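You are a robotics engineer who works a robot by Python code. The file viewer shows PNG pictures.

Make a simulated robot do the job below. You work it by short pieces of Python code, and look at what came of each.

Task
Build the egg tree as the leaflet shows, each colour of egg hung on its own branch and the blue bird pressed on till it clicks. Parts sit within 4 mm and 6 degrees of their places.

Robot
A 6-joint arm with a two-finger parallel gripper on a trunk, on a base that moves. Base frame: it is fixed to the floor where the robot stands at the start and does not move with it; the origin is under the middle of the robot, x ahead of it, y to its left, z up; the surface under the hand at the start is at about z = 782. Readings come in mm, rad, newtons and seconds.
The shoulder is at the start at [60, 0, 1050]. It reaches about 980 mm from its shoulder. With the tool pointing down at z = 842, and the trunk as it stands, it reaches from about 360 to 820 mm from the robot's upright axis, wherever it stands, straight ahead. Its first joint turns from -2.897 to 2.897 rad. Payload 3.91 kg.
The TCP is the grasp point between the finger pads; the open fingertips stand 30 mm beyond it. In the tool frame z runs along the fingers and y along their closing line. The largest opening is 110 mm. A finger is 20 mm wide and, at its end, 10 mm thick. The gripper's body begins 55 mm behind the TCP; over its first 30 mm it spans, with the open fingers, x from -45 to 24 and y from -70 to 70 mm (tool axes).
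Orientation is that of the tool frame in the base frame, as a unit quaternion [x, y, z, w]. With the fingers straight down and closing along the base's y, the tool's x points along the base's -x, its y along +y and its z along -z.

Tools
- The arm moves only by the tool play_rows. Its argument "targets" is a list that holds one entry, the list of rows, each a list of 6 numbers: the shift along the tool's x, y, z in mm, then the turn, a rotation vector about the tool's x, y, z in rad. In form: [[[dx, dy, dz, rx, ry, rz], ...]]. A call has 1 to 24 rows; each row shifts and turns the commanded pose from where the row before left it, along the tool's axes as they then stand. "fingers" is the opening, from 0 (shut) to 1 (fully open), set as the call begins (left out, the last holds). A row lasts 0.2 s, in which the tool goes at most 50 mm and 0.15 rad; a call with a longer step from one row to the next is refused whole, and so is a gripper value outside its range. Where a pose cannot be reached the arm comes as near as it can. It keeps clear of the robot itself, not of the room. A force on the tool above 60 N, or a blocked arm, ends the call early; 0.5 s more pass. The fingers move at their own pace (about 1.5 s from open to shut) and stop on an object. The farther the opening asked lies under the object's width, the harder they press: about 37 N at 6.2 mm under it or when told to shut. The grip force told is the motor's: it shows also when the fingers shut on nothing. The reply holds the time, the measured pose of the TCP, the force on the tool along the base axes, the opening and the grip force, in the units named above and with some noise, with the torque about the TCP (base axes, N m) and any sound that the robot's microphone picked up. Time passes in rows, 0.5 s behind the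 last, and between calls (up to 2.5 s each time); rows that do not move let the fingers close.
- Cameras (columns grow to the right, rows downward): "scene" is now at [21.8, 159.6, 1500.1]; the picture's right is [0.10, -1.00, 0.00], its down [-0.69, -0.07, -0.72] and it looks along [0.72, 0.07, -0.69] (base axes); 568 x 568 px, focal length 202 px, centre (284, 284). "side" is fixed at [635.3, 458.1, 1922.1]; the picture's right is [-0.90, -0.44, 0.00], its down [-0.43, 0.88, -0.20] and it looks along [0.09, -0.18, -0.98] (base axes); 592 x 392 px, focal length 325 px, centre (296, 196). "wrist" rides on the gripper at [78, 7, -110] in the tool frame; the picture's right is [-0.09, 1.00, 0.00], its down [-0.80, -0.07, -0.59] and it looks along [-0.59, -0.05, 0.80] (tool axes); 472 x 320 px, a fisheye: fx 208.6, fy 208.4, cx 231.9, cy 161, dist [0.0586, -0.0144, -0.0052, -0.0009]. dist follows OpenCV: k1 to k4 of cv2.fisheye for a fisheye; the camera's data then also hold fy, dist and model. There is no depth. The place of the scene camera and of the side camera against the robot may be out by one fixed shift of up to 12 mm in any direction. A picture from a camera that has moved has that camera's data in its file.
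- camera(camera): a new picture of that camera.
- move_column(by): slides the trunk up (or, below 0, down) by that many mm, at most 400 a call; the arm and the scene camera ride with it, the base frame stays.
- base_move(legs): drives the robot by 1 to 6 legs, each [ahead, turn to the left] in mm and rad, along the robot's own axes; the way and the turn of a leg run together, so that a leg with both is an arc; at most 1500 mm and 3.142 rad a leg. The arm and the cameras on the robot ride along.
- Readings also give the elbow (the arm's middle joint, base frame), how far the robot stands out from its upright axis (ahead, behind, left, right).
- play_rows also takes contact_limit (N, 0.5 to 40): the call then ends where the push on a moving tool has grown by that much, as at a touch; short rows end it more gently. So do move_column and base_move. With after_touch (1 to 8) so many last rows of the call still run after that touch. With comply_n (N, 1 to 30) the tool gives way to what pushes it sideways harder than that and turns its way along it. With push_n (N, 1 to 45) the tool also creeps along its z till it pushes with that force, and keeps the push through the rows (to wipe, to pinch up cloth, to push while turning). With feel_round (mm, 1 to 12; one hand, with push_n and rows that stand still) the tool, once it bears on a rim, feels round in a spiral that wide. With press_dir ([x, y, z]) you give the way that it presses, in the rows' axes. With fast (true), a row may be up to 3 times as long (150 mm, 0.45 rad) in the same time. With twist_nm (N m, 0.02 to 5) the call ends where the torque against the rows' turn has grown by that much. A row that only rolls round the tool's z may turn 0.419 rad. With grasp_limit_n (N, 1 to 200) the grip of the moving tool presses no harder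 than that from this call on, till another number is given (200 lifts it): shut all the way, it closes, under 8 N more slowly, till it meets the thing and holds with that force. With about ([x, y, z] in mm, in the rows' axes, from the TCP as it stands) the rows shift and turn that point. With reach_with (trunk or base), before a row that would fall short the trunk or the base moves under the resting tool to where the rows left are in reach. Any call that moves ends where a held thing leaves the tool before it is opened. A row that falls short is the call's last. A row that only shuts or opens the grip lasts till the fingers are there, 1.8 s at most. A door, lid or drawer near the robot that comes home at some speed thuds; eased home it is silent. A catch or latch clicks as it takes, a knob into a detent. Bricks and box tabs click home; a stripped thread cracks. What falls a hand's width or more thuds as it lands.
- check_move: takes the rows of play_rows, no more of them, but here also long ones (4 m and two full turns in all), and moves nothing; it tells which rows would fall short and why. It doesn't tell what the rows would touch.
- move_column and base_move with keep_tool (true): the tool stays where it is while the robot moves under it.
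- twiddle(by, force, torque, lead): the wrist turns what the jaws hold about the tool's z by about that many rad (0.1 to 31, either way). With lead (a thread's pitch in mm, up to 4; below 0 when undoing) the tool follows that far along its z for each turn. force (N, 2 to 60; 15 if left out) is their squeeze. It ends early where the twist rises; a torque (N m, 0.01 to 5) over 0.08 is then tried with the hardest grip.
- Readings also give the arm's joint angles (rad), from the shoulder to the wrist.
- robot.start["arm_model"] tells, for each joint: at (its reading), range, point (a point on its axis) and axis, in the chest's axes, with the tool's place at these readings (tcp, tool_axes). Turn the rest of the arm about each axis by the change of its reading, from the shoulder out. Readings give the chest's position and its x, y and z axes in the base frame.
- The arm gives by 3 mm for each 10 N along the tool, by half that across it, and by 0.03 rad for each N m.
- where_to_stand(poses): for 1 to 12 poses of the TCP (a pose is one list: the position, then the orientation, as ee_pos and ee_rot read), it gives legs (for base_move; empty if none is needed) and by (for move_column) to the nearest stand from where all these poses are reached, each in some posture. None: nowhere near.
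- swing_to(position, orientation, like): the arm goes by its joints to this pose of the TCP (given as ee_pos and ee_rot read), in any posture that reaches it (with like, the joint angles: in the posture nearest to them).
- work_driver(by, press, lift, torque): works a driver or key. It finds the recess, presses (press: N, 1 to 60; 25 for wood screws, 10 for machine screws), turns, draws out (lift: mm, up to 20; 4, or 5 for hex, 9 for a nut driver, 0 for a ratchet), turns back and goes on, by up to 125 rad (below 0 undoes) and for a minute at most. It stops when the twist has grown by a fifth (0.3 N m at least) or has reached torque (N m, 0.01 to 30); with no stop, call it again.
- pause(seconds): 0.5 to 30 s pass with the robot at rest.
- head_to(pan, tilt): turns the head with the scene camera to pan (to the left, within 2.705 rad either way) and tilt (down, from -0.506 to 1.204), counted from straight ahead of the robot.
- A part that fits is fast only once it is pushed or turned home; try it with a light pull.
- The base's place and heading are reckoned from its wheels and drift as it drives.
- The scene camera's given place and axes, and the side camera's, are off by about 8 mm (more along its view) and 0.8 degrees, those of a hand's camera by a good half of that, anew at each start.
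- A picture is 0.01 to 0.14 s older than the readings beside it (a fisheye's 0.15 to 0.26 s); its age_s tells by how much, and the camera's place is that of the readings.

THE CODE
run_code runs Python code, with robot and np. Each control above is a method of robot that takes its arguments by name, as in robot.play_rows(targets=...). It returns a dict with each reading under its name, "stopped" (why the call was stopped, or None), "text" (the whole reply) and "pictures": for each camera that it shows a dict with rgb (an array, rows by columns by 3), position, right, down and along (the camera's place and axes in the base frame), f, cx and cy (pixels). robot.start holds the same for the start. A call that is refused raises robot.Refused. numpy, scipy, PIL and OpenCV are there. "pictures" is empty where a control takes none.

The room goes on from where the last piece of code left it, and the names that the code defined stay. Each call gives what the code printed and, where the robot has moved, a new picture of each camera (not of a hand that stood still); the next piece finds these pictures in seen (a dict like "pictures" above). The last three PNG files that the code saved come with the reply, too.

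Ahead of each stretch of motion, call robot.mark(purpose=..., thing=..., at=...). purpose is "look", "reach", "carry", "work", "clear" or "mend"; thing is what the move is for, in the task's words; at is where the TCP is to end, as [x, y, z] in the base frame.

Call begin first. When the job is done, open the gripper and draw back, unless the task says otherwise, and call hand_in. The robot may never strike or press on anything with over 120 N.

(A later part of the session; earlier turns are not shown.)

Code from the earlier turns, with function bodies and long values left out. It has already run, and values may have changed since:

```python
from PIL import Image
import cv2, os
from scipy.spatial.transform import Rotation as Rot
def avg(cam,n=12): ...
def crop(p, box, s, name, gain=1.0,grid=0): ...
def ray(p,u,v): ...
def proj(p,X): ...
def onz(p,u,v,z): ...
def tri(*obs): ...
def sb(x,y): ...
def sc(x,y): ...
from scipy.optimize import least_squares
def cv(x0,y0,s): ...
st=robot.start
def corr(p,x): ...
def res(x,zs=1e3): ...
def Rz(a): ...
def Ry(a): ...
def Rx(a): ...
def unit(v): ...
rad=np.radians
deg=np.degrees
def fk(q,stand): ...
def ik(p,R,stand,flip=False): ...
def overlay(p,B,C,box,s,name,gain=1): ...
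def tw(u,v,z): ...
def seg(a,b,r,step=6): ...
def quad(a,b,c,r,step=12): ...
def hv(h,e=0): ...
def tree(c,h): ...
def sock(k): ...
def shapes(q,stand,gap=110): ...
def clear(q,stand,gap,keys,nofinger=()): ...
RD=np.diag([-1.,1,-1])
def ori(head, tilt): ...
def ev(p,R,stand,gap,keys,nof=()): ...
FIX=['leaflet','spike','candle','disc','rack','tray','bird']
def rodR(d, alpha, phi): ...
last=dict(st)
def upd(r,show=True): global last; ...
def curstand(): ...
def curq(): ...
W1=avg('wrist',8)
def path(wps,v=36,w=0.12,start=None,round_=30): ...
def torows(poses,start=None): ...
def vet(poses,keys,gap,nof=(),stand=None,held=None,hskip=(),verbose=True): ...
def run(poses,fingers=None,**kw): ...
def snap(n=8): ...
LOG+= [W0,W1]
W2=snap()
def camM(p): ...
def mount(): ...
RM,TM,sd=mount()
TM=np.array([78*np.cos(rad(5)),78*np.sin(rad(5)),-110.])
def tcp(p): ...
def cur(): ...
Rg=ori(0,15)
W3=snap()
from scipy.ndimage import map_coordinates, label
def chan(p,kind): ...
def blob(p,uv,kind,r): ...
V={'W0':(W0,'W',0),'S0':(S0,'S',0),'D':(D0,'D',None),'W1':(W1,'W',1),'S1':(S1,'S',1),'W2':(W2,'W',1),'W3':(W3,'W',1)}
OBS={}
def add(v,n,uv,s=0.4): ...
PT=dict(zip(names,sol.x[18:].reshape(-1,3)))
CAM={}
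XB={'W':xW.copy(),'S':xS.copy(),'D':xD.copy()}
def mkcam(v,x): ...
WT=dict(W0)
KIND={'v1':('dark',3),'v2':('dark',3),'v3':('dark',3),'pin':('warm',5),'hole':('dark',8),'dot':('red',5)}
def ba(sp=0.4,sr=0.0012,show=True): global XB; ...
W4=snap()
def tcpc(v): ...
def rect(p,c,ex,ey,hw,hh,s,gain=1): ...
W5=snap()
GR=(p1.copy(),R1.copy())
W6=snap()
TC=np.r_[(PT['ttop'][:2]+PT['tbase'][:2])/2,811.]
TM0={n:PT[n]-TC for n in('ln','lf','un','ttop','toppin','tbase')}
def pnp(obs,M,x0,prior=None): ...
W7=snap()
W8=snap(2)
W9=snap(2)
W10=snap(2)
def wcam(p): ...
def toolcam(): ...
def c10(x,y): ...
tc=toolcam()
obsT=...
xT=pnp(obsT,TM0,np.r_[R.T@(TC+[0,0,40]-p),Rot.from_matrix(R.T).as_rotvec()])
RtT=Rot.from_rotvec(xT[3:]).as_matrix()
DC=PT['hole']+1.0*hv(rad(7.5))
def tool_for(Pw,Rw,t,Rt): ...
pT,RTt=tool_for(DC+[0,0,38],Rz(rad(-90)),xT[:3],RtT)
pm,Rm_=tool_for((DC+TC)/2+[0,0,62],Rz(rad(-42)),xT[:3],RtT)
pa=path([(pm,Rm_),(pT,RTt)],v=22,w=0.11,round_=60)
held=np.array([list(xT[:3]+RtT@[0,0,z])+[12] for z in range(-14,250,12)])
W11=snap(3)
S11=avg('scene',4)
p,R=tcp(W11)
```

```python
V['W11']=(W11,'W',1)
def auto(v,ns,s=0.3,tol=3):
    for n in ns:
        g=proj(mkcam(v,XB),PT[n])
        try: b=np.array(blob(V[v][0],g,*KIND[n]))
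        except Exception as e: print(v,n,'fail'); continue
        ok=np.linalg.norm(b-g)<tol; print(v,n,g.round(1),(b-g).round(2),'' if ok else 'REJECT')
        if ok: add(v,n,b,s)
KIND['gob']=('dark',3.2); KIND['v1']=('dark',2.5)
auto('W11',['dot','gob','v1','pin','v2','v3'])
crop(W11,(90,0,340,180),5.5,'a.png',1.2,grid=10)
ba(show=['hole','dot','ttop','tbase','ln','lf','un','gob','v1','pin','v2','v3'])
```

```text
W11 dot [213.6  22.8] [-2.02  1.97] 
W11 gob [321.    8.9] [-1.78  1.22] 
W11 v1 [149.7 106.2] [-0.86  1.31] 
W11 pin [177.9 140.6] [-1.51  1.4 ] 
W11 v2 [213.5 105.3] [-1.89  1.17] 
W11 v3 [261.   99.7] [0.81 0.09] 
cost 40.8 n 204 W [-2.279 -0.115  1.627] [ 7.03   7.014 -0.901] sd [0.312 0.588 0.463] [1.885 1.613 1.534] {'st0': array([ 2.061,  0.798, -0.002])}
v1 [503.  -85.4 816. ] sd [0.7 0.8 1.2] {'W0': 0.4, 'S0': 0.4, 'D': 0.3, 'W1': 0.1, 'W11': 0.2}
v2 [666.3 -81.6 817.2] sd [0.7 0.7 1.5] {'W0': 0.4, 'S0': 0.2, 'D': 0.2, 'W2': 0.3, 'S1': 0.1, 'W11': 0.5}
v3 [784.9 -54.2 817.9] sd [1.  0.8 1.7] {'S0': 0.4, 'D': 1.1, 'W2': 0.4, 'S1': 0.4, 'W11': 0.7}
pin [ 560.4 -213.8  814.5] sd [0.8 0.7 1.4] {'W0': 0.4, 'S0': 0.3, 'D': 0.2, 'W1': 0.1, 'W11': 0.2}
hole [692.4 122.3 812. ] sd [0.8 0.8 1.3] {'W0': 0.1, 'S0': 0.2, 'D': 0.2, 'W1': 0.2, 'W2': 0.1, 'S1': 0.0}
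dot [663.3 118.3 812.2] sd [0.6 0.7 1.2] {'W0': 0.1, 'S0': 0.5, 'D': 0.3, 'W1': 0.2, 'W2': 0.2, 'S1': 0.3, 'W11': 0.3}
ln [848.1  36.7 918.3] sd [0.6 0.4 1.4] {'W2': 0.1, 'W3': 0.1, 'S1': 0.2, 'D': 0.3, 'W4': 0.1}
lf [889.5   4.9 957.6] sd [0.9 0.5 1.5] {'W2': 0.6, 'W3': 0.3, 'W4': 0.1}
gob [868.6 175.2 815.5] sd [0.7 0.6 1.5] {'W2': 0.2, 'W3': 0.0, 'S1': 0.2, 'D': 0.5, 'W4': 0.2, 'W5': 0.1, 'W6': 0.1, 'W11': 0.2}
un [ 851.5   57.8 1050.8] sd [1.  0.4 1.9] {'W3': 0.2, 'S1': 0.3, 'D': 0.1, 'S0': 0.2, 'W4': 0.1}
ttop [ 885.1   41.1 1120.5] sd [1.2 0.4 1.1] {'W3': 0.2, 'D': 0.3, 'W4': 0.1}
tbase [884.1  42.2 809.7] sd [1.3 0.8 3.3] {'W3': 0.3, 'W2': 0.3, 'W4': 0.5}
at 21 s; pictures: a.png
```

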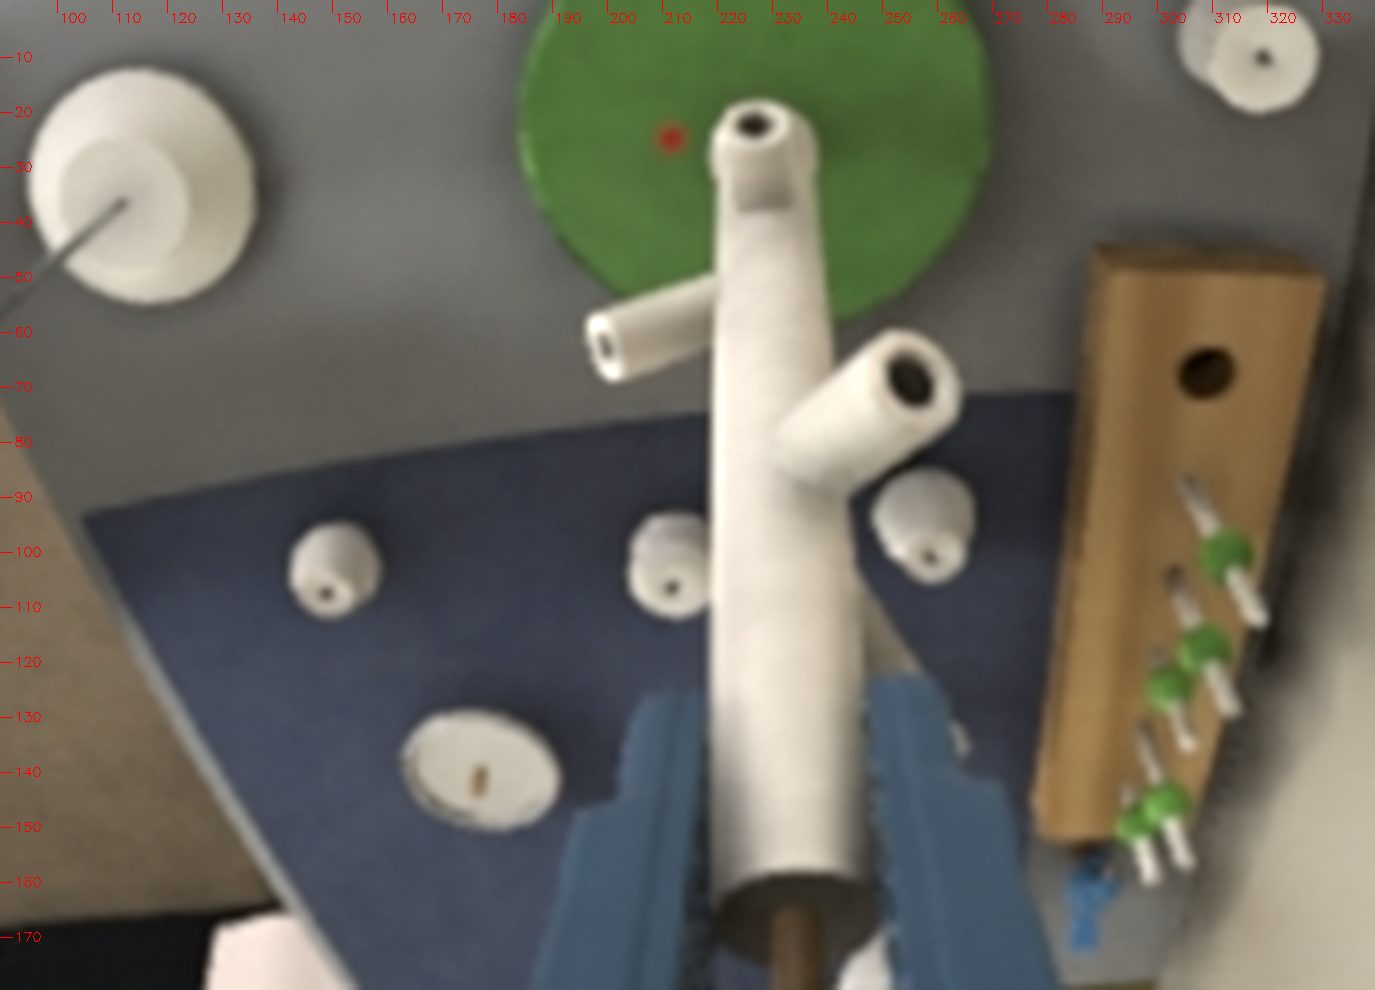

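```python
c11=cv(90,0,5.5)
for n,xy in {'v3':(930,557),'matNL':(80,514),'spb':(124,204),'b1':(1227,553),'b2':(1206,652),'b3':(1168,686),'b4':(1167,806),'b5':(1137,825),'tbase':(1207,373)}.items(): add('W11',n,c11(*xy),0.4)
ba(show=['hole','dot','ttop','tbase','ln','lf','un','gob','v3','matNL','b1','b2','b3','b4','b5'])
def edgepts(c,kind,C,ex,ey,r0,angs,w=6):
    ch=chan(c,kind); out=[]
    for a in angs:
        d=np.cos(a)*np.array(ex)+np.sin(a)*np.array(ey); rs=np.linspace(r0-w,r0+w,61)
        uv=proj(c,np.array(C)+rs[:,None]*d); v=map_coordinates(ch,[uv[:,1],uv[:,0]],order=3,mode='nearest')
        t=np.clip((v-v[-6:].mean())/(v[:6].mean()-v[-6:].mean()),0,1); out.append((rs[0]+t.mean()*2*w)*np.array([np.cos(a),np.sin(a)]))
    return np.array(out)
def circ(P,r=None):
    s=least_squares(lambda x:np.hypot(*(P-x[:2]).T)-(r or x[2]),[0,0,80.],loss='soft_l1',f_scale=.5); return s.x,s.fun.std()
for v,an in(('W2',np.arange(-40,170,5)),('D',np.arange(0,360,5)),('W11',np.r_[np.arange(165,235,5),np.arange(-55,30,5)])):
    print(v,circ(edgepts(CAM[v],'gb',PT['hole']-[0,0,1],[1,0,0],[0,1,0],80,rad(an))))
TC=np.r_[(PT['ttop'][:2]+PT['tbase'][:2])/2,811.]
TM0={n:PT[n]-TC for n in('ln','lf','un','ttop','toppin','tbase')}
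tc=toolcam(); ca=cv(170,0,10)
obsT=[(tc,'ln',blob(W11,ca(571,227),*KIND['ln']),.25),(tc,'un',blob(W11,ca(855,691),*KIND['un']),.25),(tc,'lf',ca(301,630),.4),(tc,'ttop',c10(1127,836),.4),(tc,'toppin',c10(1129,909),.5),(tc,'tbase',ca(589,283),.5)]
xT=pnp(obsT,TM0,xT); RtT=Rot.from_rotvec(xT[3:]).as_matrix()
DC=PT['hole']+1.0*hv(rad(7.5)); p,R=tcpc('W11')
print('tip',p+R@(xT[:3]+RtT@[0,0,-25])-DC,'rot',deg(Rot.from_matrix(R@RtT@Rz(rad(90))).as_rotvec()))
for n in('ln','lf','un'): print(n,np.hypot(*TM0[n][:2]),deg(np.arctan2(TM0[n][1],TM0[n][0])))
```

```text
cost 43.3 n 220 W [-2.279 -0.34   1.397] [ 6.167  6.913 -0.322] sd [0.3   0.583 0.457] [1.819 1.56  1.434] {'st0': array([ 2.406,  0.24 , -0.001])}
matNL [363.  -58.9 777.9] sd [1.1 1.1 1.4] {'W0': 0.4, 'S0': 0.4, 'D': 0.5, 'W11': 0.5}
v3 [778.8 -53.9 825.3] sd [1.  0.7 1.7] {'S0': 0.1, 'D': 0.5, 'W2': 0.1, 'S1': 0.2, 'W11': 0.4}
hole [692.3 122.  812.6] sd [0.8 0.8 1.2] {'W0': 0.0, 'S0': 0.2, 'D': 0.2, 'W1': 0.2, 'W2': 0.2, 'S1': 0.0}
dot [663.4 118.2 812.7] sd [0.6 0.6 1.2] {'W0': 0.1, 'S0': 0.4, 'D': 0.2, 'W1': 0.2, 'W2': 0.1, 'S1': 0.3, 'W11': 0.2}
b2 [897.8 -62.  868.3] sd [0.7 0.6 1.3] {'S0': 0.2, 'D': 0.4, 'W2': 0.2, 'W3': 0.0, 'S1': 0.4, 'W4': 0.1, 'W5': 0.2, 'W6': 0.2, 'W11': 0.3}
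b3 [ 904.1 -110.9  838. ] sd [1.1 0.9 1.6] {'S0': 0.3, 'D': 0.2, 'W2': 0.5, 'W3': 0.2, 'S1': 0.3, 'W11': 0.6}
b4 [ 911.  -160.6  868.3] sd [1.2 1.  1.3] {'S0': 0.1, 'D': 0.4, 'W2': 0.3, 'S1': 0.3, 'W11': 0.2}
b5 [ 917.4 -210.   838. ] sd [1.4 1.3 1.6] {'S0': 0.2, 'D': 0.4, 'W2': 0.2, 'S1': 0.2, 'W11': 0.2}
b1 [890.8 -12.3 868.2] sd [0.7 0.6 1.3] {'W2': 0.2, 'W3': 0.1, 'S1': 0.4, 'W4': 0.1, 'W5': 0.2, 'W6': 0.2, 'W11': 0.6}
ln [847.9  36.7 918.4] sd [0.6 0.4 1.4] {'W2': 0.2, 'W3': 0.1, 'S1': 0.2, 'D': 0.3, 'W4': 0.1}
lf [889.3   4.9 957.5] sd [0.9 0.5 1.5] {'W2': 0.6, 'W3': 0.2, 'W4': 0.1}
gob [868.5 175.  816.1] sd [0.7 0.6 1.5] {'W2': 0.3, 'W3': 0.0, 'S1': 0.2, 'D': 0.3, 'W4': 0.2, 'W5': 0.1, 'W6': 0.1, 'W11': 0.2}
un [ 851.    57.6 1051.2] sd [1.  0.4 1.9] {'W3': 0.2, 'S1': 0.3, 'D': 0.1, 'S0': 0.1, 'W4': 0.1}
ttop [ 884.5   40.9 1120.8] sd [1.1 0.3 1.1] {'W3': 0.2, 'D': 0.3, 'W4': 0.2}
tbase [883.4  42.  811.3] sd [1.  0.7 2.2] {'W3': 0.3, 'W2': 0.2, 'W4': 0.4, 'W11': 0.1}
W2 (array([-0.584, -0.863, 82.387]), np.float64(0.19333028961244267))
D (array([-0.166,  0.507, 81.79 ]), np.float64(0.4163672849598786))
W11 (array([ 0.122,  1.143, 82.655]), np.float64(0.42909104973972373))
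pnp [ 76.513  -0.412 295.897] [  10.582 -164.753   -1.675] res [ 0.   0.2  0.2 -0.1  0.2  0.4 -0.4 -0.2  0.1  0.2 -0.4 -0.6] sd [0.527 0.493 0.489 0.01  0.003 0.003]
tip [ 0.739  1.058 13.238] rot [-0.189  0.076  0.971]
ln 36.366918387755554 -172.5340988281391
lf 37.00115220363579 -81.60148890435497
un 36.66248800438572 153.81889318352017
at 21 s; pictures: none, as the robot has not moved
```

```python
DC=PT['hole']+[0.6,0.5,0]
tipT=xT[:3]+RtT@[0,0,-25]
def trunkstate():
    p,R=cur(); print('tip',p+R@tipT-DC,'rot',deg(Rot.from_matrix(R@RtT@Rz(rad(90))).as_rotvec())); return p,R
p,R=trunkstate(); pc,Rc=tcpc('W11'); off=(pc+Rc@tipT)-(p+R@tipT); print(off)
DC=DC-off
R2=Rz(rad(-0.7))@R; p2=DC+[-0.3,-0.3,4]-R2@tipT
r=run(path([(p2,R2)],v=5),contact_limit=4)
trunkstate();
```

```text
tip [ 0.366  0.218 12.986] rot [-0.207  0.131  0.92 ]
[0.764 0.47  0.252]
t 22.4 pos [692.1, 125.9, 1145.6] F [-0.6, -0.4, -0.7] T [0.02, -0.04, -0.02] gap 19.7 36.7 q [-0.316, 0.433, 0.0, 1.381, -0.264, 1.382, 1.815] chest [84.3, 0.3, 1050.0] stopped None {"joints allow a turn about the tool's z of": [1.047, -4.712]}
tip [ 2.838 -0.449  3.047] rot [-0.263  0.117  0.009]
at 22 s; pictures: scene, wrist, side
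```

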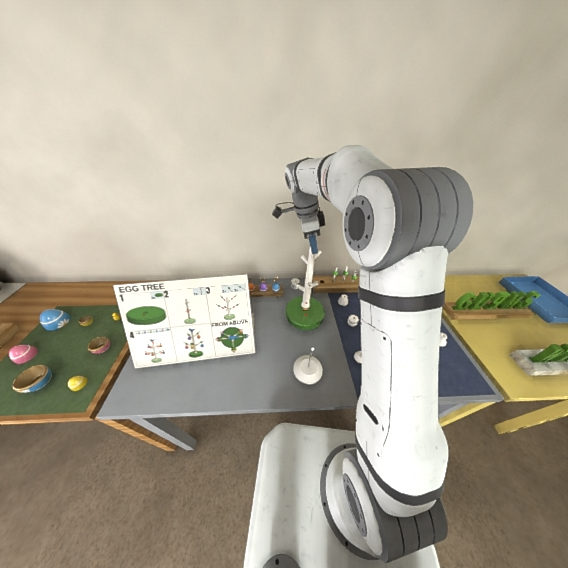

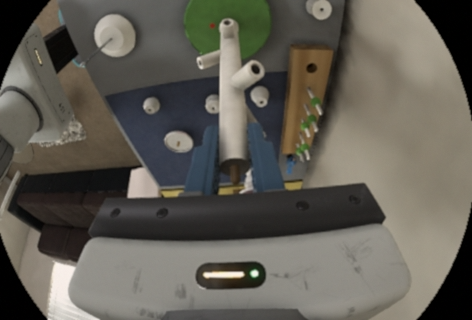

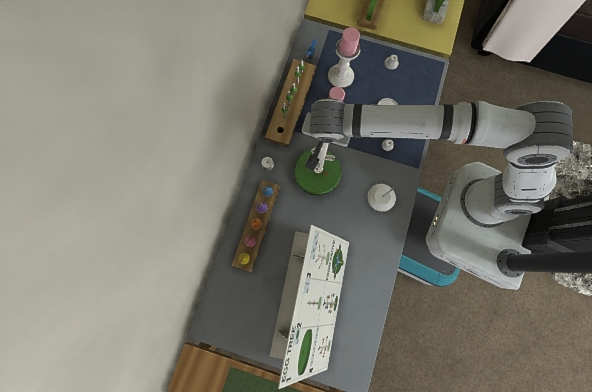

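```python
W12=snap(2)
def rel(a,b): return a[1].T@(np.array(b[0])-a[0]),a[1].T@b[1]
def sh(w,d): p,R=tcp(w); return rel((p,R),(p+d,R))
moves=[(rel((np.array([490.4,-270.1,1044.3]),RD),([660,-20,1090],ori(15,22))),W2),(rel(tcp(W2),([861.048,38.735,1174.479],Rg)),W3),(rel(tcp(W3),([882.727,41.052,1116.591],Rg)),W4),
((np.array([-.5,-3.4,0]),np.eye(3)),W5),(sh(W5,[0,0,58]),W6),(sh(W6,[-1.1,2,-34.7]),W7),(sh(W7,[0,0,-23]),W8),(sh(W8,[0,0,0]),W9),(sh(W9,[0,0,40]),W10),(rel(tcp(W10),(pT,RTt)),W11),(rel(tcp(W11),(p2,R2)),W12)]
ST1=([84.3,0.3,1050.0],0.0)
cp,cR=tcp(W1); qp=ik(cp,cR,ST1)
for (dp,dR),w in moves:
    cp=cp+cR@dp; cR=cR@dR; qc=ik(cp,cR,ST1); qm=ik(*tcp(w),ST1); qr=np.array(w['last']['joint angles'])[[0,1,3,4,5,6]]
    print('dq',((qc-qp)*1e3).round(0),'err',((qm-qc)*1e3).round(1),'reading-meas',((qr-qm)*1e3).round(1),'dp',(tcp(w)[0]-cp).round(1)); qp=qc
CMD=[cp,cR]
```

```text
dq [-550.  -17.  -70.  287. -229.  -42.] err [ -1.    3.9 -11.8  -6.6   8.7   7.1] reading-meas [-1.5  1.1 -2.  -0.6  1.1  1.1] dp [ 2.4 -0.2  2.1]
dq [ -162.   541. -1096.  -258.   610.   606.] err [ 2.9  4.7 -8.7  2.1  5.  -6.8] reading-meas [-0.8  0.6 -4.7 -0.3  2.1  2.6] dp [ 1.  -1.6  0.1]
dq [ -5.  80.   6.  -4. -85.   7.] err [-1.6 -0.2  0.4  2.5  0.2  3.6] reading-meas [-1.6 -1.8  1.3 -0.7 -1.   0.3] dp [-0.2  1.6 -0. ]
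dq [ 5.  3. -7.  1.  3. -5.] err [-3.2 -1.9  1.7  1.6  0.5  3.1] reading-meas [ 0.2  0.5 -0.4 -1.1  1.4  0.9] dp [-0.7  2.7  0.6]
dq [  -0.   40. -232.   -1.  192.    5.] err [ 0.6  4.4 -8.7  2.2  4.1  0.4] reading-meas [-1.4  2.3 -5.8 -0.6  4.4  1.5] dp [0.7 0.  0.1]
dq [  -3.  -37.  164.   -0. -127.   -0.] err [  2.2   7.8 -14.3   2.6   7.7  -0.7] reading-meas [-2.2 -5.2  8.9 -0.8 -5.1  1.8] dp [ 1.5 -1.  -0.1]
dq [  0.  -7.  75.   1. -68.  -2.] err [-0.8 -3.7  4.2  2.9 -2.7  0.6] reading-meas [ 0.8  0.6 -3.9 -1.6  5.4  0.4] dp [-0.5  1.1  1.1]
dq [-0.  0.  0. -0.  0. -0.] err [-1.2 -1.8  1.6  0.6  1.3  2.9] reading-meas [ 1.2 -1.4 -0.3  0.7 -0.6 -2. ] dp [-0.7  1.   0.6]
dq [  -0.   18. -142.   -1.  124.    3.] err [ 0.5  0.1 -1.4  1.8  2.4  1.7] reading-meas [-0.5 -3.6  3.7  0.3 -1.5 -1. ] dp [-0.3 -0.   0.4]
dq [-270. -388.  673. -287.   26. 1897.] err [-0.5 -4.5  0.3 -0.8  6.6 -6. ] reading-meas [ 0.3  1.2 -2.9 -0.1 -1.1 -0.8] dp [-1.8 -0.5  2.5]
dq [  1.   1.  24.  -1. -21.  17.] err [  0.6   4.2 -10.4  -1.5   9.3  -3.9] reading-meas [ 1.2 -4.3  4.   1.2 -1.9 -1.1] dp [ 1.3 -0.3  1.6]
at 22 s; pictures: none, as the robot has not moved
```

```python
for i,w in enumerate(LOG):
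    l=w['last']; a=np.array(l['chest axes']); k=fk(np.array(l['joint angles'])[[0,1,3,4,5,6]],([0,0,0],0)); pf=np.array(l['chest position'])+a.T@k['p']; Rf=a.T@k['R']
    p,R=tcp(w)
    print(i,'ee-cam',(np.array(l['ee_pos'])-p).round(1),'fk-cam',(pf-p).round(1),'rot ee',(Rot.from_matrix(Rot.from_quat(l['ee_rot']).as_matrix()@R.T).as_rotvec()*1e3).round(1),'rot fk',(Rot.from_matrix(Rf@R.T).as_rotvec()*1e3).round(1))
for w in (W11,W12):
    c=wcam(w)
    print({n:(onz(c,*blob(w,proj(c,PT[n]),*KIND[n]),PT[n][2])-PT[n])[:2].round(1) for n in('dot','gob','v1','pin','v2')})
print({v:np.r_[XB[v][:3],XB[v][3:]*1e3].round(1) for v in V if V[v][1]=='W'})
```

```text
0 ee-cam [ 0.1 -0.3 -0.2] fk-cam [-0.  -0.2 -0.7] rot ee [-0.2  0.3 -1.4] rot fk [-0.5 -0.  -1.4]
1 ee-cam [ 0.8  1.1 -0.8] fk-cam [0.7 0.1 0.4] rot ee [ 0.8  0.2 -0.1] rot fk [ 0.4  0.2 -0.2]
2 ee-cam [-0.2  0.9  0.1] fk-cam [0.2 0.5 0.2] rot ee [-0.8 -0.9  1.1] rot fk [0.  0.3 0.9]
3 ee-cam [-1.   0.2  0.4] fk-cam [0.2 0.5 1.3] rot ee [-1.7 -0.3  0.6] rot fk [ 0.5 -1.8 -1.7]
4 ee-cam [-1.5  0.8  0.8] fk-cam [-0.3  1.   0.7] rot ee [-1.2  0.7  0.6] rot fk [-0.6 -1.4  1.2]
5 ee-cam [ 0.1 -0.7 -0.8] fk-cam [-0.3 -0.6 -0.3] rot ee [-0.3  0.8 -1.6] rot fk [-1.   1.5 -1.1]
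6 ee-cam [-1.   0.5  0.5] fk-cam [0.2 0.9 0.1] rot ee [-0.2  1.3 -0.9] rot fk [-0.3  1.4 -0.1]
7 ee-cam [-1.7  1.  -0.9] fk-cam [-0.9  1.3  0.1] rot ee [-0.1 -2.  -0.1] rot fk [-0.3 -1.   0.2]
8 ee-cam [-0.8  0.4  1.1] fk-cam [-0.3 -1.   0.8] rot ee [-1.   3.4 -1.4] rot fk [-1.6  2.2 -1. ]
9 ee-cam [-0.   0.3 -0.1] fk-cam [ 0.2 -0.8  0.9] rot ee [0.8 0.1 0.2] rot fk [ 0.2 -1.9  0.6]
10 ee-cam [-2.4 -0.6  0.4] fk-cam [-0.6  0.2  0.9] rot ee [-0.  -0.   0.6] rot fk [ 0.1 -1.1  1.3]
11 ee-cam [ 1.1  0.  -0.8] fk-cam [1.1 0.1 0.2] rot ee [ 1.  -1.3  1.1] rot fk [ 0.7 -2.1  0.6]
12 ee-cam [-2.6  0.5 -0.4] fk-cam [-0.9 -0.8  0.6] rot ee [ 2.   2.2 -2. ] rot fk [ 1.7 -0.9  0. ]
{'dot': array([-1. , -0.7]), 'gob': array([-0.7, -1. ]), 'v1': array([-0.5, -0.4]), 'pin': array([-1.5, -0.5]), 'v2': array([-1.7, -0.1])}
{'dot': array([1.7, 0.3]), 'gob': array([ 1.1, -0.7]), 'v1': array([1.7, 1.9]), 'pin': array([1.7, 4.7]), 'v2': array([-0.1,  1.1])}
{'W0': array([ 0. ,  0. ,  0.2, -0.2, -0.8, -0.4]), 'W1': array([ 0.1,  0.2, -0.1, -0.7,  0.9,  0.5]), 'W2': array([-0.1, -0.2, -0.2,  0.7,  0.2,  0.7]), 'W3': array([-0.2, -0.1,  0.1, -0. , -0.7, -0.2]), 'W4': array([ 0.1, -0.1, -0.1,  0.1, -0.5, -0.7]), 'W5': array([-0.2, -0. , -0.1,  0.2, -0.5, -0.6]), 'W6': array([ 0.2, -0.1, -0.1,  0.4,  0.5,  0.6]), 'W11': array([ 0.3,  0. , -0.4,  0.3,  1.3,  0.2])}
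at 22 s; pictures: none, as the robot has not moved
```

```python
def fused(w):
    l=w['last']; a=np.array(l['chest axes']); k=fk(np.array(l['joint angles'])[[0,1,3,4,5,6]],([0,0,0],0))
    p,R=tcp(w)
    return (p+np.array(l['ee_pos'])+np.array(l['chest position'])+a.T@k['p'])/3, Rot.from_matrix([R,Rot.from_quat(l['ee_rot']).as_matrix(),a.T@k['R']]).mean().as_matrix()
def fuse(w):
    if w.get('fused'): return w
    w['raw']=tcp(w); p,R=fused(w); w['position']=p+R@TM; w['right'],w['down'],w['along']=(R@RM).T; w['fused']=True; return w
for w in LOG: fuse(w)
def snap(n=3):
    p=avg('wrist',n); p['last']=dict(last); p['cmd']=(CMD[0].copy(),CMD[1].copy()); LOG.append(fuse(p)); return p
def cur():
    p=dict(robot.camera(camera='wrist')['pictures']['wrist']); p['last']=last; return fused(p)
V['W12']=(W12,'W',1); auto('W12',['dot','gob','v1','pin'])
ba(0.6,0.001,show=['hole','dot','ttop','tbase'])
TC=np.r_[(PT['ttop'][:2]+PT['tbase'][:2])/2,811.]
TM0={n:PT[n]-TC for n in('ln','lf','un','ttop','toppin','tbase')}
tc=toolcam(); xT=pnp([(tc,)+o[1:] for o in obsT],TM0,xT); RtT=Rot.from_rotvec(xT[3:]).as_matrix()
ax=unit(TM0['tbase']-TM0['ttop']); tipT=xT[:3]+RtT@(TM0['tbase']+25*ax)
for v in('W11','W12'):
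    p,R=tcpc(v); c=CAM[v]
    cc=circ(edgepts(c,'gb',PT['hole']-[0,0,1],[1,0,0],[0,1,0],82,rad(np.r_[np.arange(165,230,5),np.arange(-55,30,5)])))[0]
    d=onz(c,*OBS['dot'][v][0],PT['dot'][2])+30*hv(rad(7.7))
    print(v,'tip',p+R@tipT,'outline',PT['hole'][:2]+cc[:2],cc[2],'from dot',d,deg(Rot.from_matrix(R@RtT@Rz(rad(90))).as_rotvec()))
```

```text
W12 dot [211.6  25.6] [ 0.24 -0.28] 
W12 gob [321.4   9. ] [-0.09  0.25] 
W12 v1 [149.3 110.5] [-0.07 -0.76] 
W12 pin [178.1 144.8] [-0.18 -1.26] 
cost 44.9 n 228 W [-2.295 -0.603  1.422] [ 4.151  7.091 -1.034] sd [0.288 0.576 0.456] [1.684 1.473 1.439] {'st0': array([ 2.352,  0.413, -0.001])}
hole [692.6 121.9 812.9] sd [0.8 0.8 1.2] {'W0': 0.1, 'S0': 0.2, 'D': 0.2, 'W1': 0.2, 'W2': 0.2, 'S1': 0.0}
dot [663.9 118.  812.9] sd [0.6 0.6 1.2] {'W0': 0.1, 'S0': 0.4, 'D': 0.2, 'W1': 0.2, 'W2': 0.1, 'S1': 0.2, 'W11': 0.1, 'W12': 0.1}
ttop [ 884.2   41.2 1121. ] sd [1.1 0.4 1.1] {'W3': 0.2, 'D': 0.3, 'W4': 0.1}
tbase [883.5  42.1 812.3] sd [1.  0.7 2.2] {'W3': 0.3, 'W2': 0.2, 'W4': 0.4, 'W11': 0.1}
pnp [ 76.335  -0.415 296.314] [  10.618 -164.737   -1.657] res [-0.   0.2  0.3 -0.1  0.1  0.4 -0.4 -0.2  0.1  0.2 -0.3 -0.6] sd [0.529 0.493 0.488 0.01  0.003 0.003]
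W11 tip [695.253 123.875 826.639] outline [693.039 122.93 ] 83.37231796655463 from dot [693.55  121.808 812.911] [-0.136  0.029  0.922]
W12 tip [694.615 121.964 816.937] outline [693.119 122.721] 82.99723767393914 from dot [693.836 121.868 812.911] [-0.204  0.119 -0.004]
at 22 s; pictures: none, as the robot has not moved
```

```python
def play(rows,show=True,**kw):
    r=upd(robot.play_rows(targets=[rows],**kw),show)
    if r['stopped']: CMD[:]=cur()
    else:
        for w in rows: CMD[0]=CMD[0]+CMD[1]@np.array(w[:3]); CMD[1]=CMD[1]@Rot.from_rotvec(w[3:]).as_matrix()
    return r
def run(poses,fingers=None,start=None,**kw):
    rows=torows(poses,start)
    if fingers is not None: kw['fingers']=fingers
    for i in range(0,len(rows),24):
        r=play(rows[i:i+24],**kw)
        if r['stopped']: break
    return r
def upd(r,show=True):
    global last
    last={k:v for k,v in r.items() if k!='pictures'}
    if show: print('t',r['t'],'pos',r['ee_pos'],'F',r['wrist_force'],'T',r['ft_torque'],'gap',r['finger_gap'],r['finger_force'],'q',r['joint angles'],'chest',r['chest position'],'stopped',r['stopped'],{k:v for k,v in last.items() if k not in st and not k.startswith('joints allow')})
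    return r
p,R=cur()
r=run([(p+[-1.2,0.3,-1.5],R)]+[(p+[-1.2,0.3,-1.5-3.2*i],R) for i in range(1,11)],contact_limit=5)
W13=snap(); print(tcp(W13)[0]-p, tcp(W13)[0]+tcp(W13)[1]@tipT)
S13=avg('scene',3); crop(S13,(275,270,345,335),12,'b.png',grid=10)
```

```text
t 25.3 pos [691.4, 125.2, 1115.9] F [-0.9, -0.2, 0.5] T [-0.09, 0.04, -0.03] gap 19.7 36.7 q [-0.318, 0.442, 0.0, 1.449, -0.267, 1.309, 1.838] chest [84.2, 0.2, 1050.0] stopped stopped in row 11: the force on the tool changed by as much as was asked; the commanded pose now lies on the row's line, as far along as the tool got {'stopped in row 11': "the force on the tool changed by as much as was asked; the commanded pose now lies on the row's line, as far along as the tool got"}
[ -2.21    0.001 -29.544] [692.549 122.88  786.892]
at 25 s; pictures: scene, wrist, side, b.png
```

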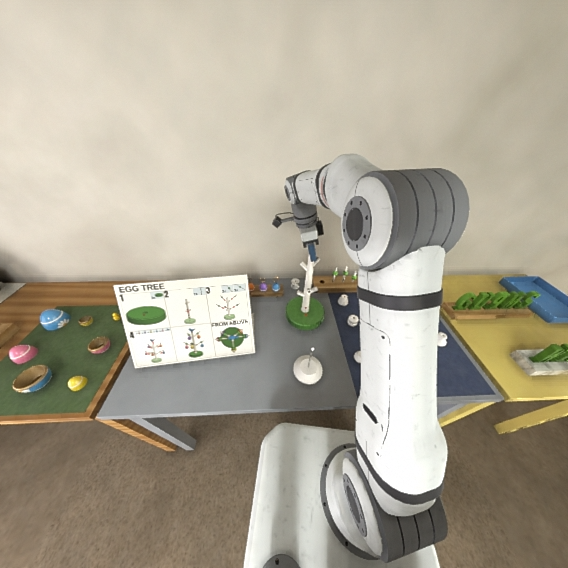

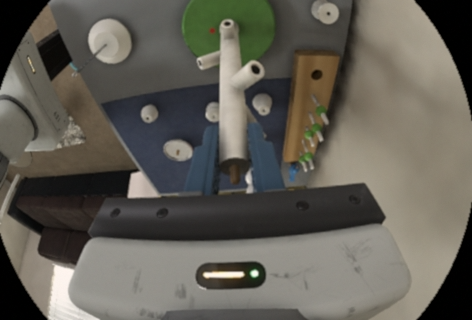

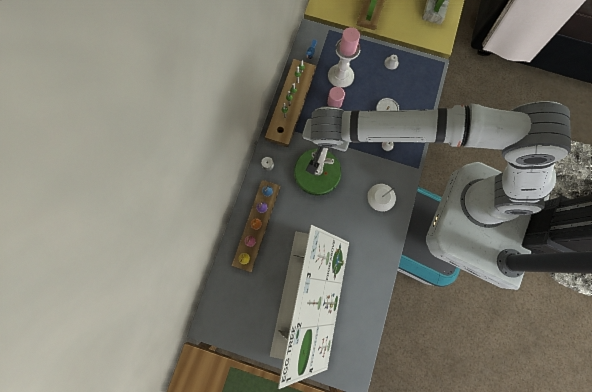

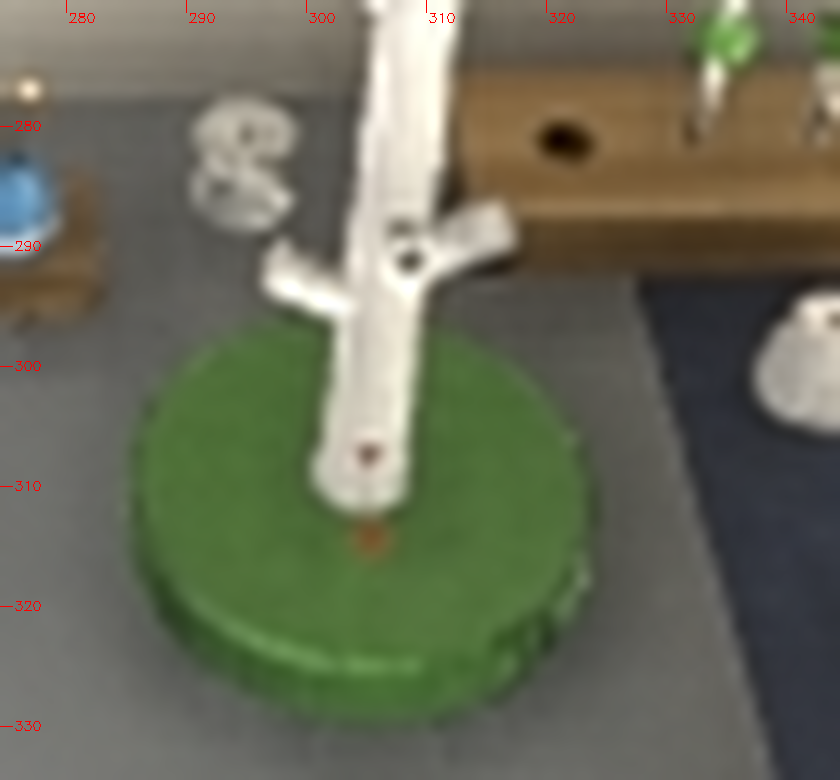

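```python
p,R=cur()
robot.mark(purpose='work',thing='trunk of the egg tree',at=[float(v) for v in p-[0,0,2]])
r=run([(p+[0,0,-2*i],R) for i in range(1,4)]+[(p+[0,0,-6],R)]*2,contact_limit=25)
print(r['text']); print(cur()[0]-p)
```

```text
t 26.4 pos [689.5, 126.2, 1116.4] F [-0.6, -0.6, 11.9] T [-0.1, 0.1, -0.03] gap 19.7 36.7 q [-0.318, 0.442, 0.0, 1.449, -0.267, 1.306, 1.838] chest [83.2, -0.7, 1049.2] stopped None {'mean force': [0.19, -0.47, 11.2]}
t: 26.4
ee_pos: [689.5, 126.2, 1116.4]
ee_rot: [0.654, 0.745, -0.083, 0.1]
wrist_force: [-0.6, -0.6, 11.9]
mean force: [0.19, -0.47, 11.2]
ft_torque: [-0.1, 0.1, -0.03]
finger_gap: 19.7
finger_force: 36.7
joint angles: [-0.318, 0.442, 0.0, 1.449, -0.267, 1.306, 1.838]
elbow: [341.2, 65.4, 1393.7]
joints allow a turn about the tool's z of: [1.047, -4.712]
trunk travel left (down, up): [-475.0, 135.0]
robot x, y, heading: [82.7, -2.4, -0.004]
stands out: [663.0, 260.0, 263.0, 263.0]
chest position: [83.2, -0.7, 1049.2]
chest axes: [[1.0, -0.0001, 0.0006], [0.0001, 1.0, 0.0002], [-0.0006, -0.0002, 1.0]]
head pan, tilt: [0.098, 0.761]
[-0.978 -0.257  0.122]
at 26 s; pictures: scene, wrist, side
```

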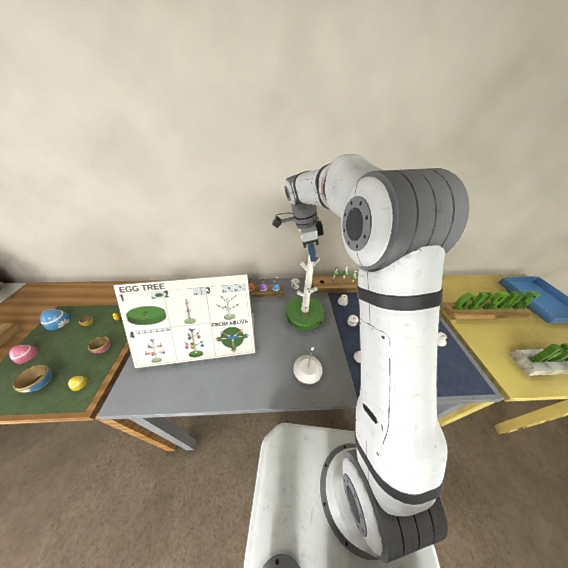

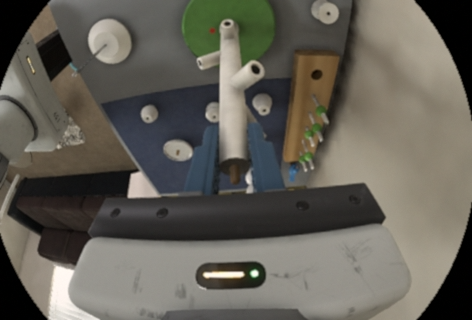

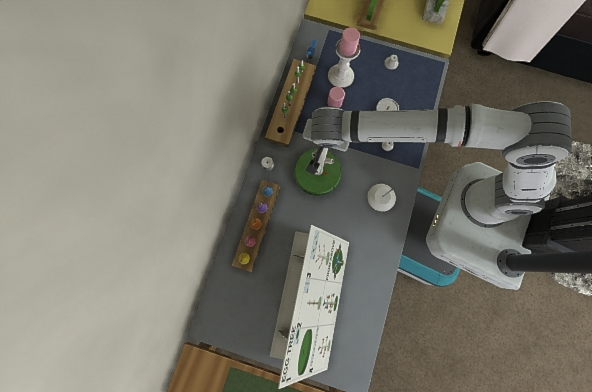

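```python
cS=corr(S13,XB['S'])
a=crop(cS,(290,295,320,322),30,None)
for z,col in((812.9,(255,0,0)),(818.9,(0,0,255))):
    P=proj(cS,[[693.4+16.3*np.cos(t),122.2+16.3*np.sin(t),z] for t in np.linspace(0,6.283,50)])
    cv2.polylines(a,[((P+.5-[290,295])*30).astype(np.int32)],True,col,1)
P=proj(cS,PT['dot']); cv2.circle(a,tuple(((P+.5-[290,295])*30).astype(int)),4,(255,255,255),1)
Image.fromarray(a).save('a.png')
```

```text
at 26 s; pictures: a.png
```

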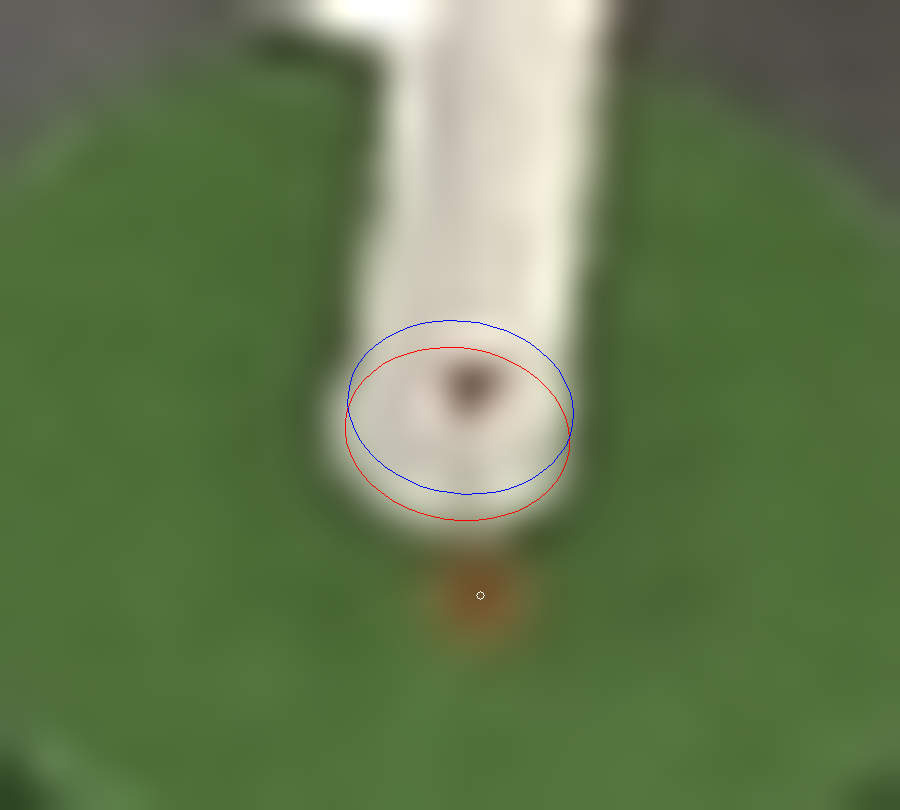

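```python
p,R=cur(); pseat=p.copy()
r=run([(p+[0,0,z],R) for z in (4,7,8.2,8.2,8.2,8.2)])
print(cur()[0]-p)
```

```text
t 27.7 pos [691.6, 125.4, 1120.1] F [-0.7, 0.2, -0.9] T [-0.08, 0.13, 0.0] gap 19.7 36.7 q [-0.316, 0.442, 0.0, 1.438, -0.265, 1.318, 1.833] chest [83.5, 0.0, 1050.3] stopped None {'mean force': [-0.38, -0.33, -0.98]}
[ 1.464 -0.134  3.129]
at 28 s; pictures: scene, wrist, side
```

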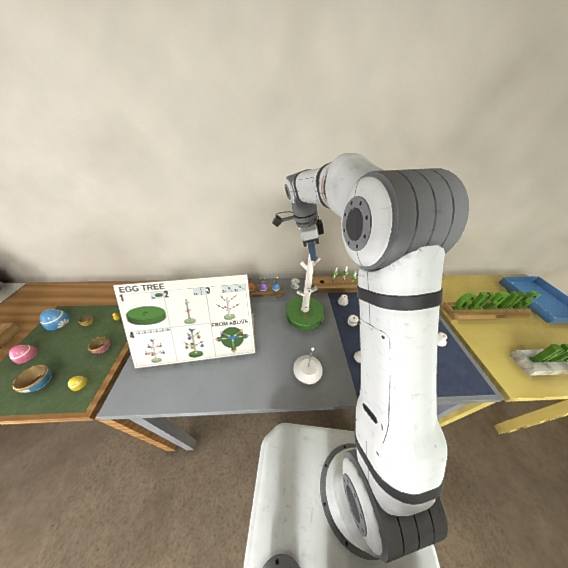

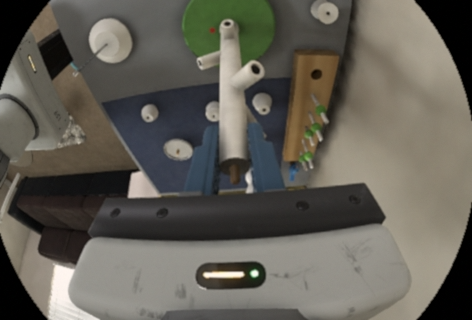

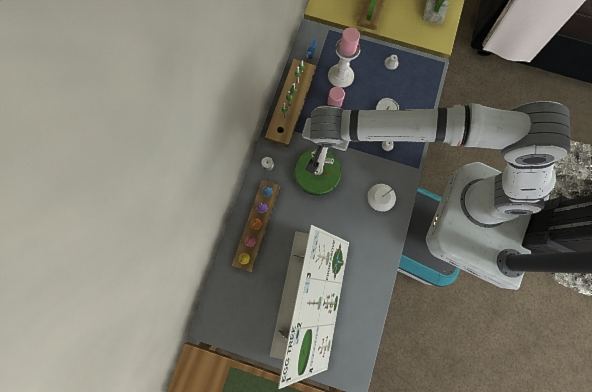

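```python
p,R=cur()
r=run([(p+[0,0,-z],R) for z in (3,6,9,12,15,15,15)],contact_limit=32)
print(r['text']); print(cur()[0]-pseat)
W14=snap(); print(np.array(blob(W14,(255,68.6),*KIND['un'])),np.array(blob(W13,(255,68.6),*KIND['un'])),np.array(blob(W14,(211.6,30),*KIND['dot'])),np.array(blob(W13,(211.6,30),*KIND['dot'])))
```

```text
t 29.3 pos [691.3, 126.3, 1116.6] F [0.2, -2.2, 23.0] T [-0.13, 0.2, 0.01] gap 19.7 37.6 q [-0.319, 0.445, 0.0, 1.447, -0.269, 1.306, 1.84] chest [81.7, 0.0, 1049.5] stopped None {'mean force': [-0.02, -0.9, 22.55]}
t: 29.3
ee_pos: [691.3, 126.3, 1116.6]
ee_rot: [0.655, 0.744, -0.085, 0.101]
wrist_force: [0.2, -2.2, 23.0]
mean force: [-0.02, -0.9, 22.55]
ft_torque: [-0.13, 0.2, 0.01]
finger_gap: 19.7
finger_force: 37.6
joint angles: [-0.319, 0.445, 0.0, 1.447, -0.269, 1.306, 1.84]
elbow: [340.2, 67.6, 1394.7]
joints allow a turn about the tool's z of: [1.047, -4.712]
trunk travel left (down, up): [-475.0, 135.0]
robot x, y, heading: [82.7, -2.4, -0.004]
stands out: [663.0, 260.0, 263.0, 263.0]
chest position: [81.7, 0.0, 1049.5]
chest axes: [[1.0, -0.0001, 0.0015], [0.0001, 1.0, 0.0004], [-0.0015, -0.0004, 1.0]]
head pan, tilt: [0.098, 0.761]
[ 0.672  1.344 -0.354]
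[255.034  68.994] [255.089  69.064] [211.752  30.421] [211.861  30.233]
at 29 s; pictures: scene, wrist, side
```

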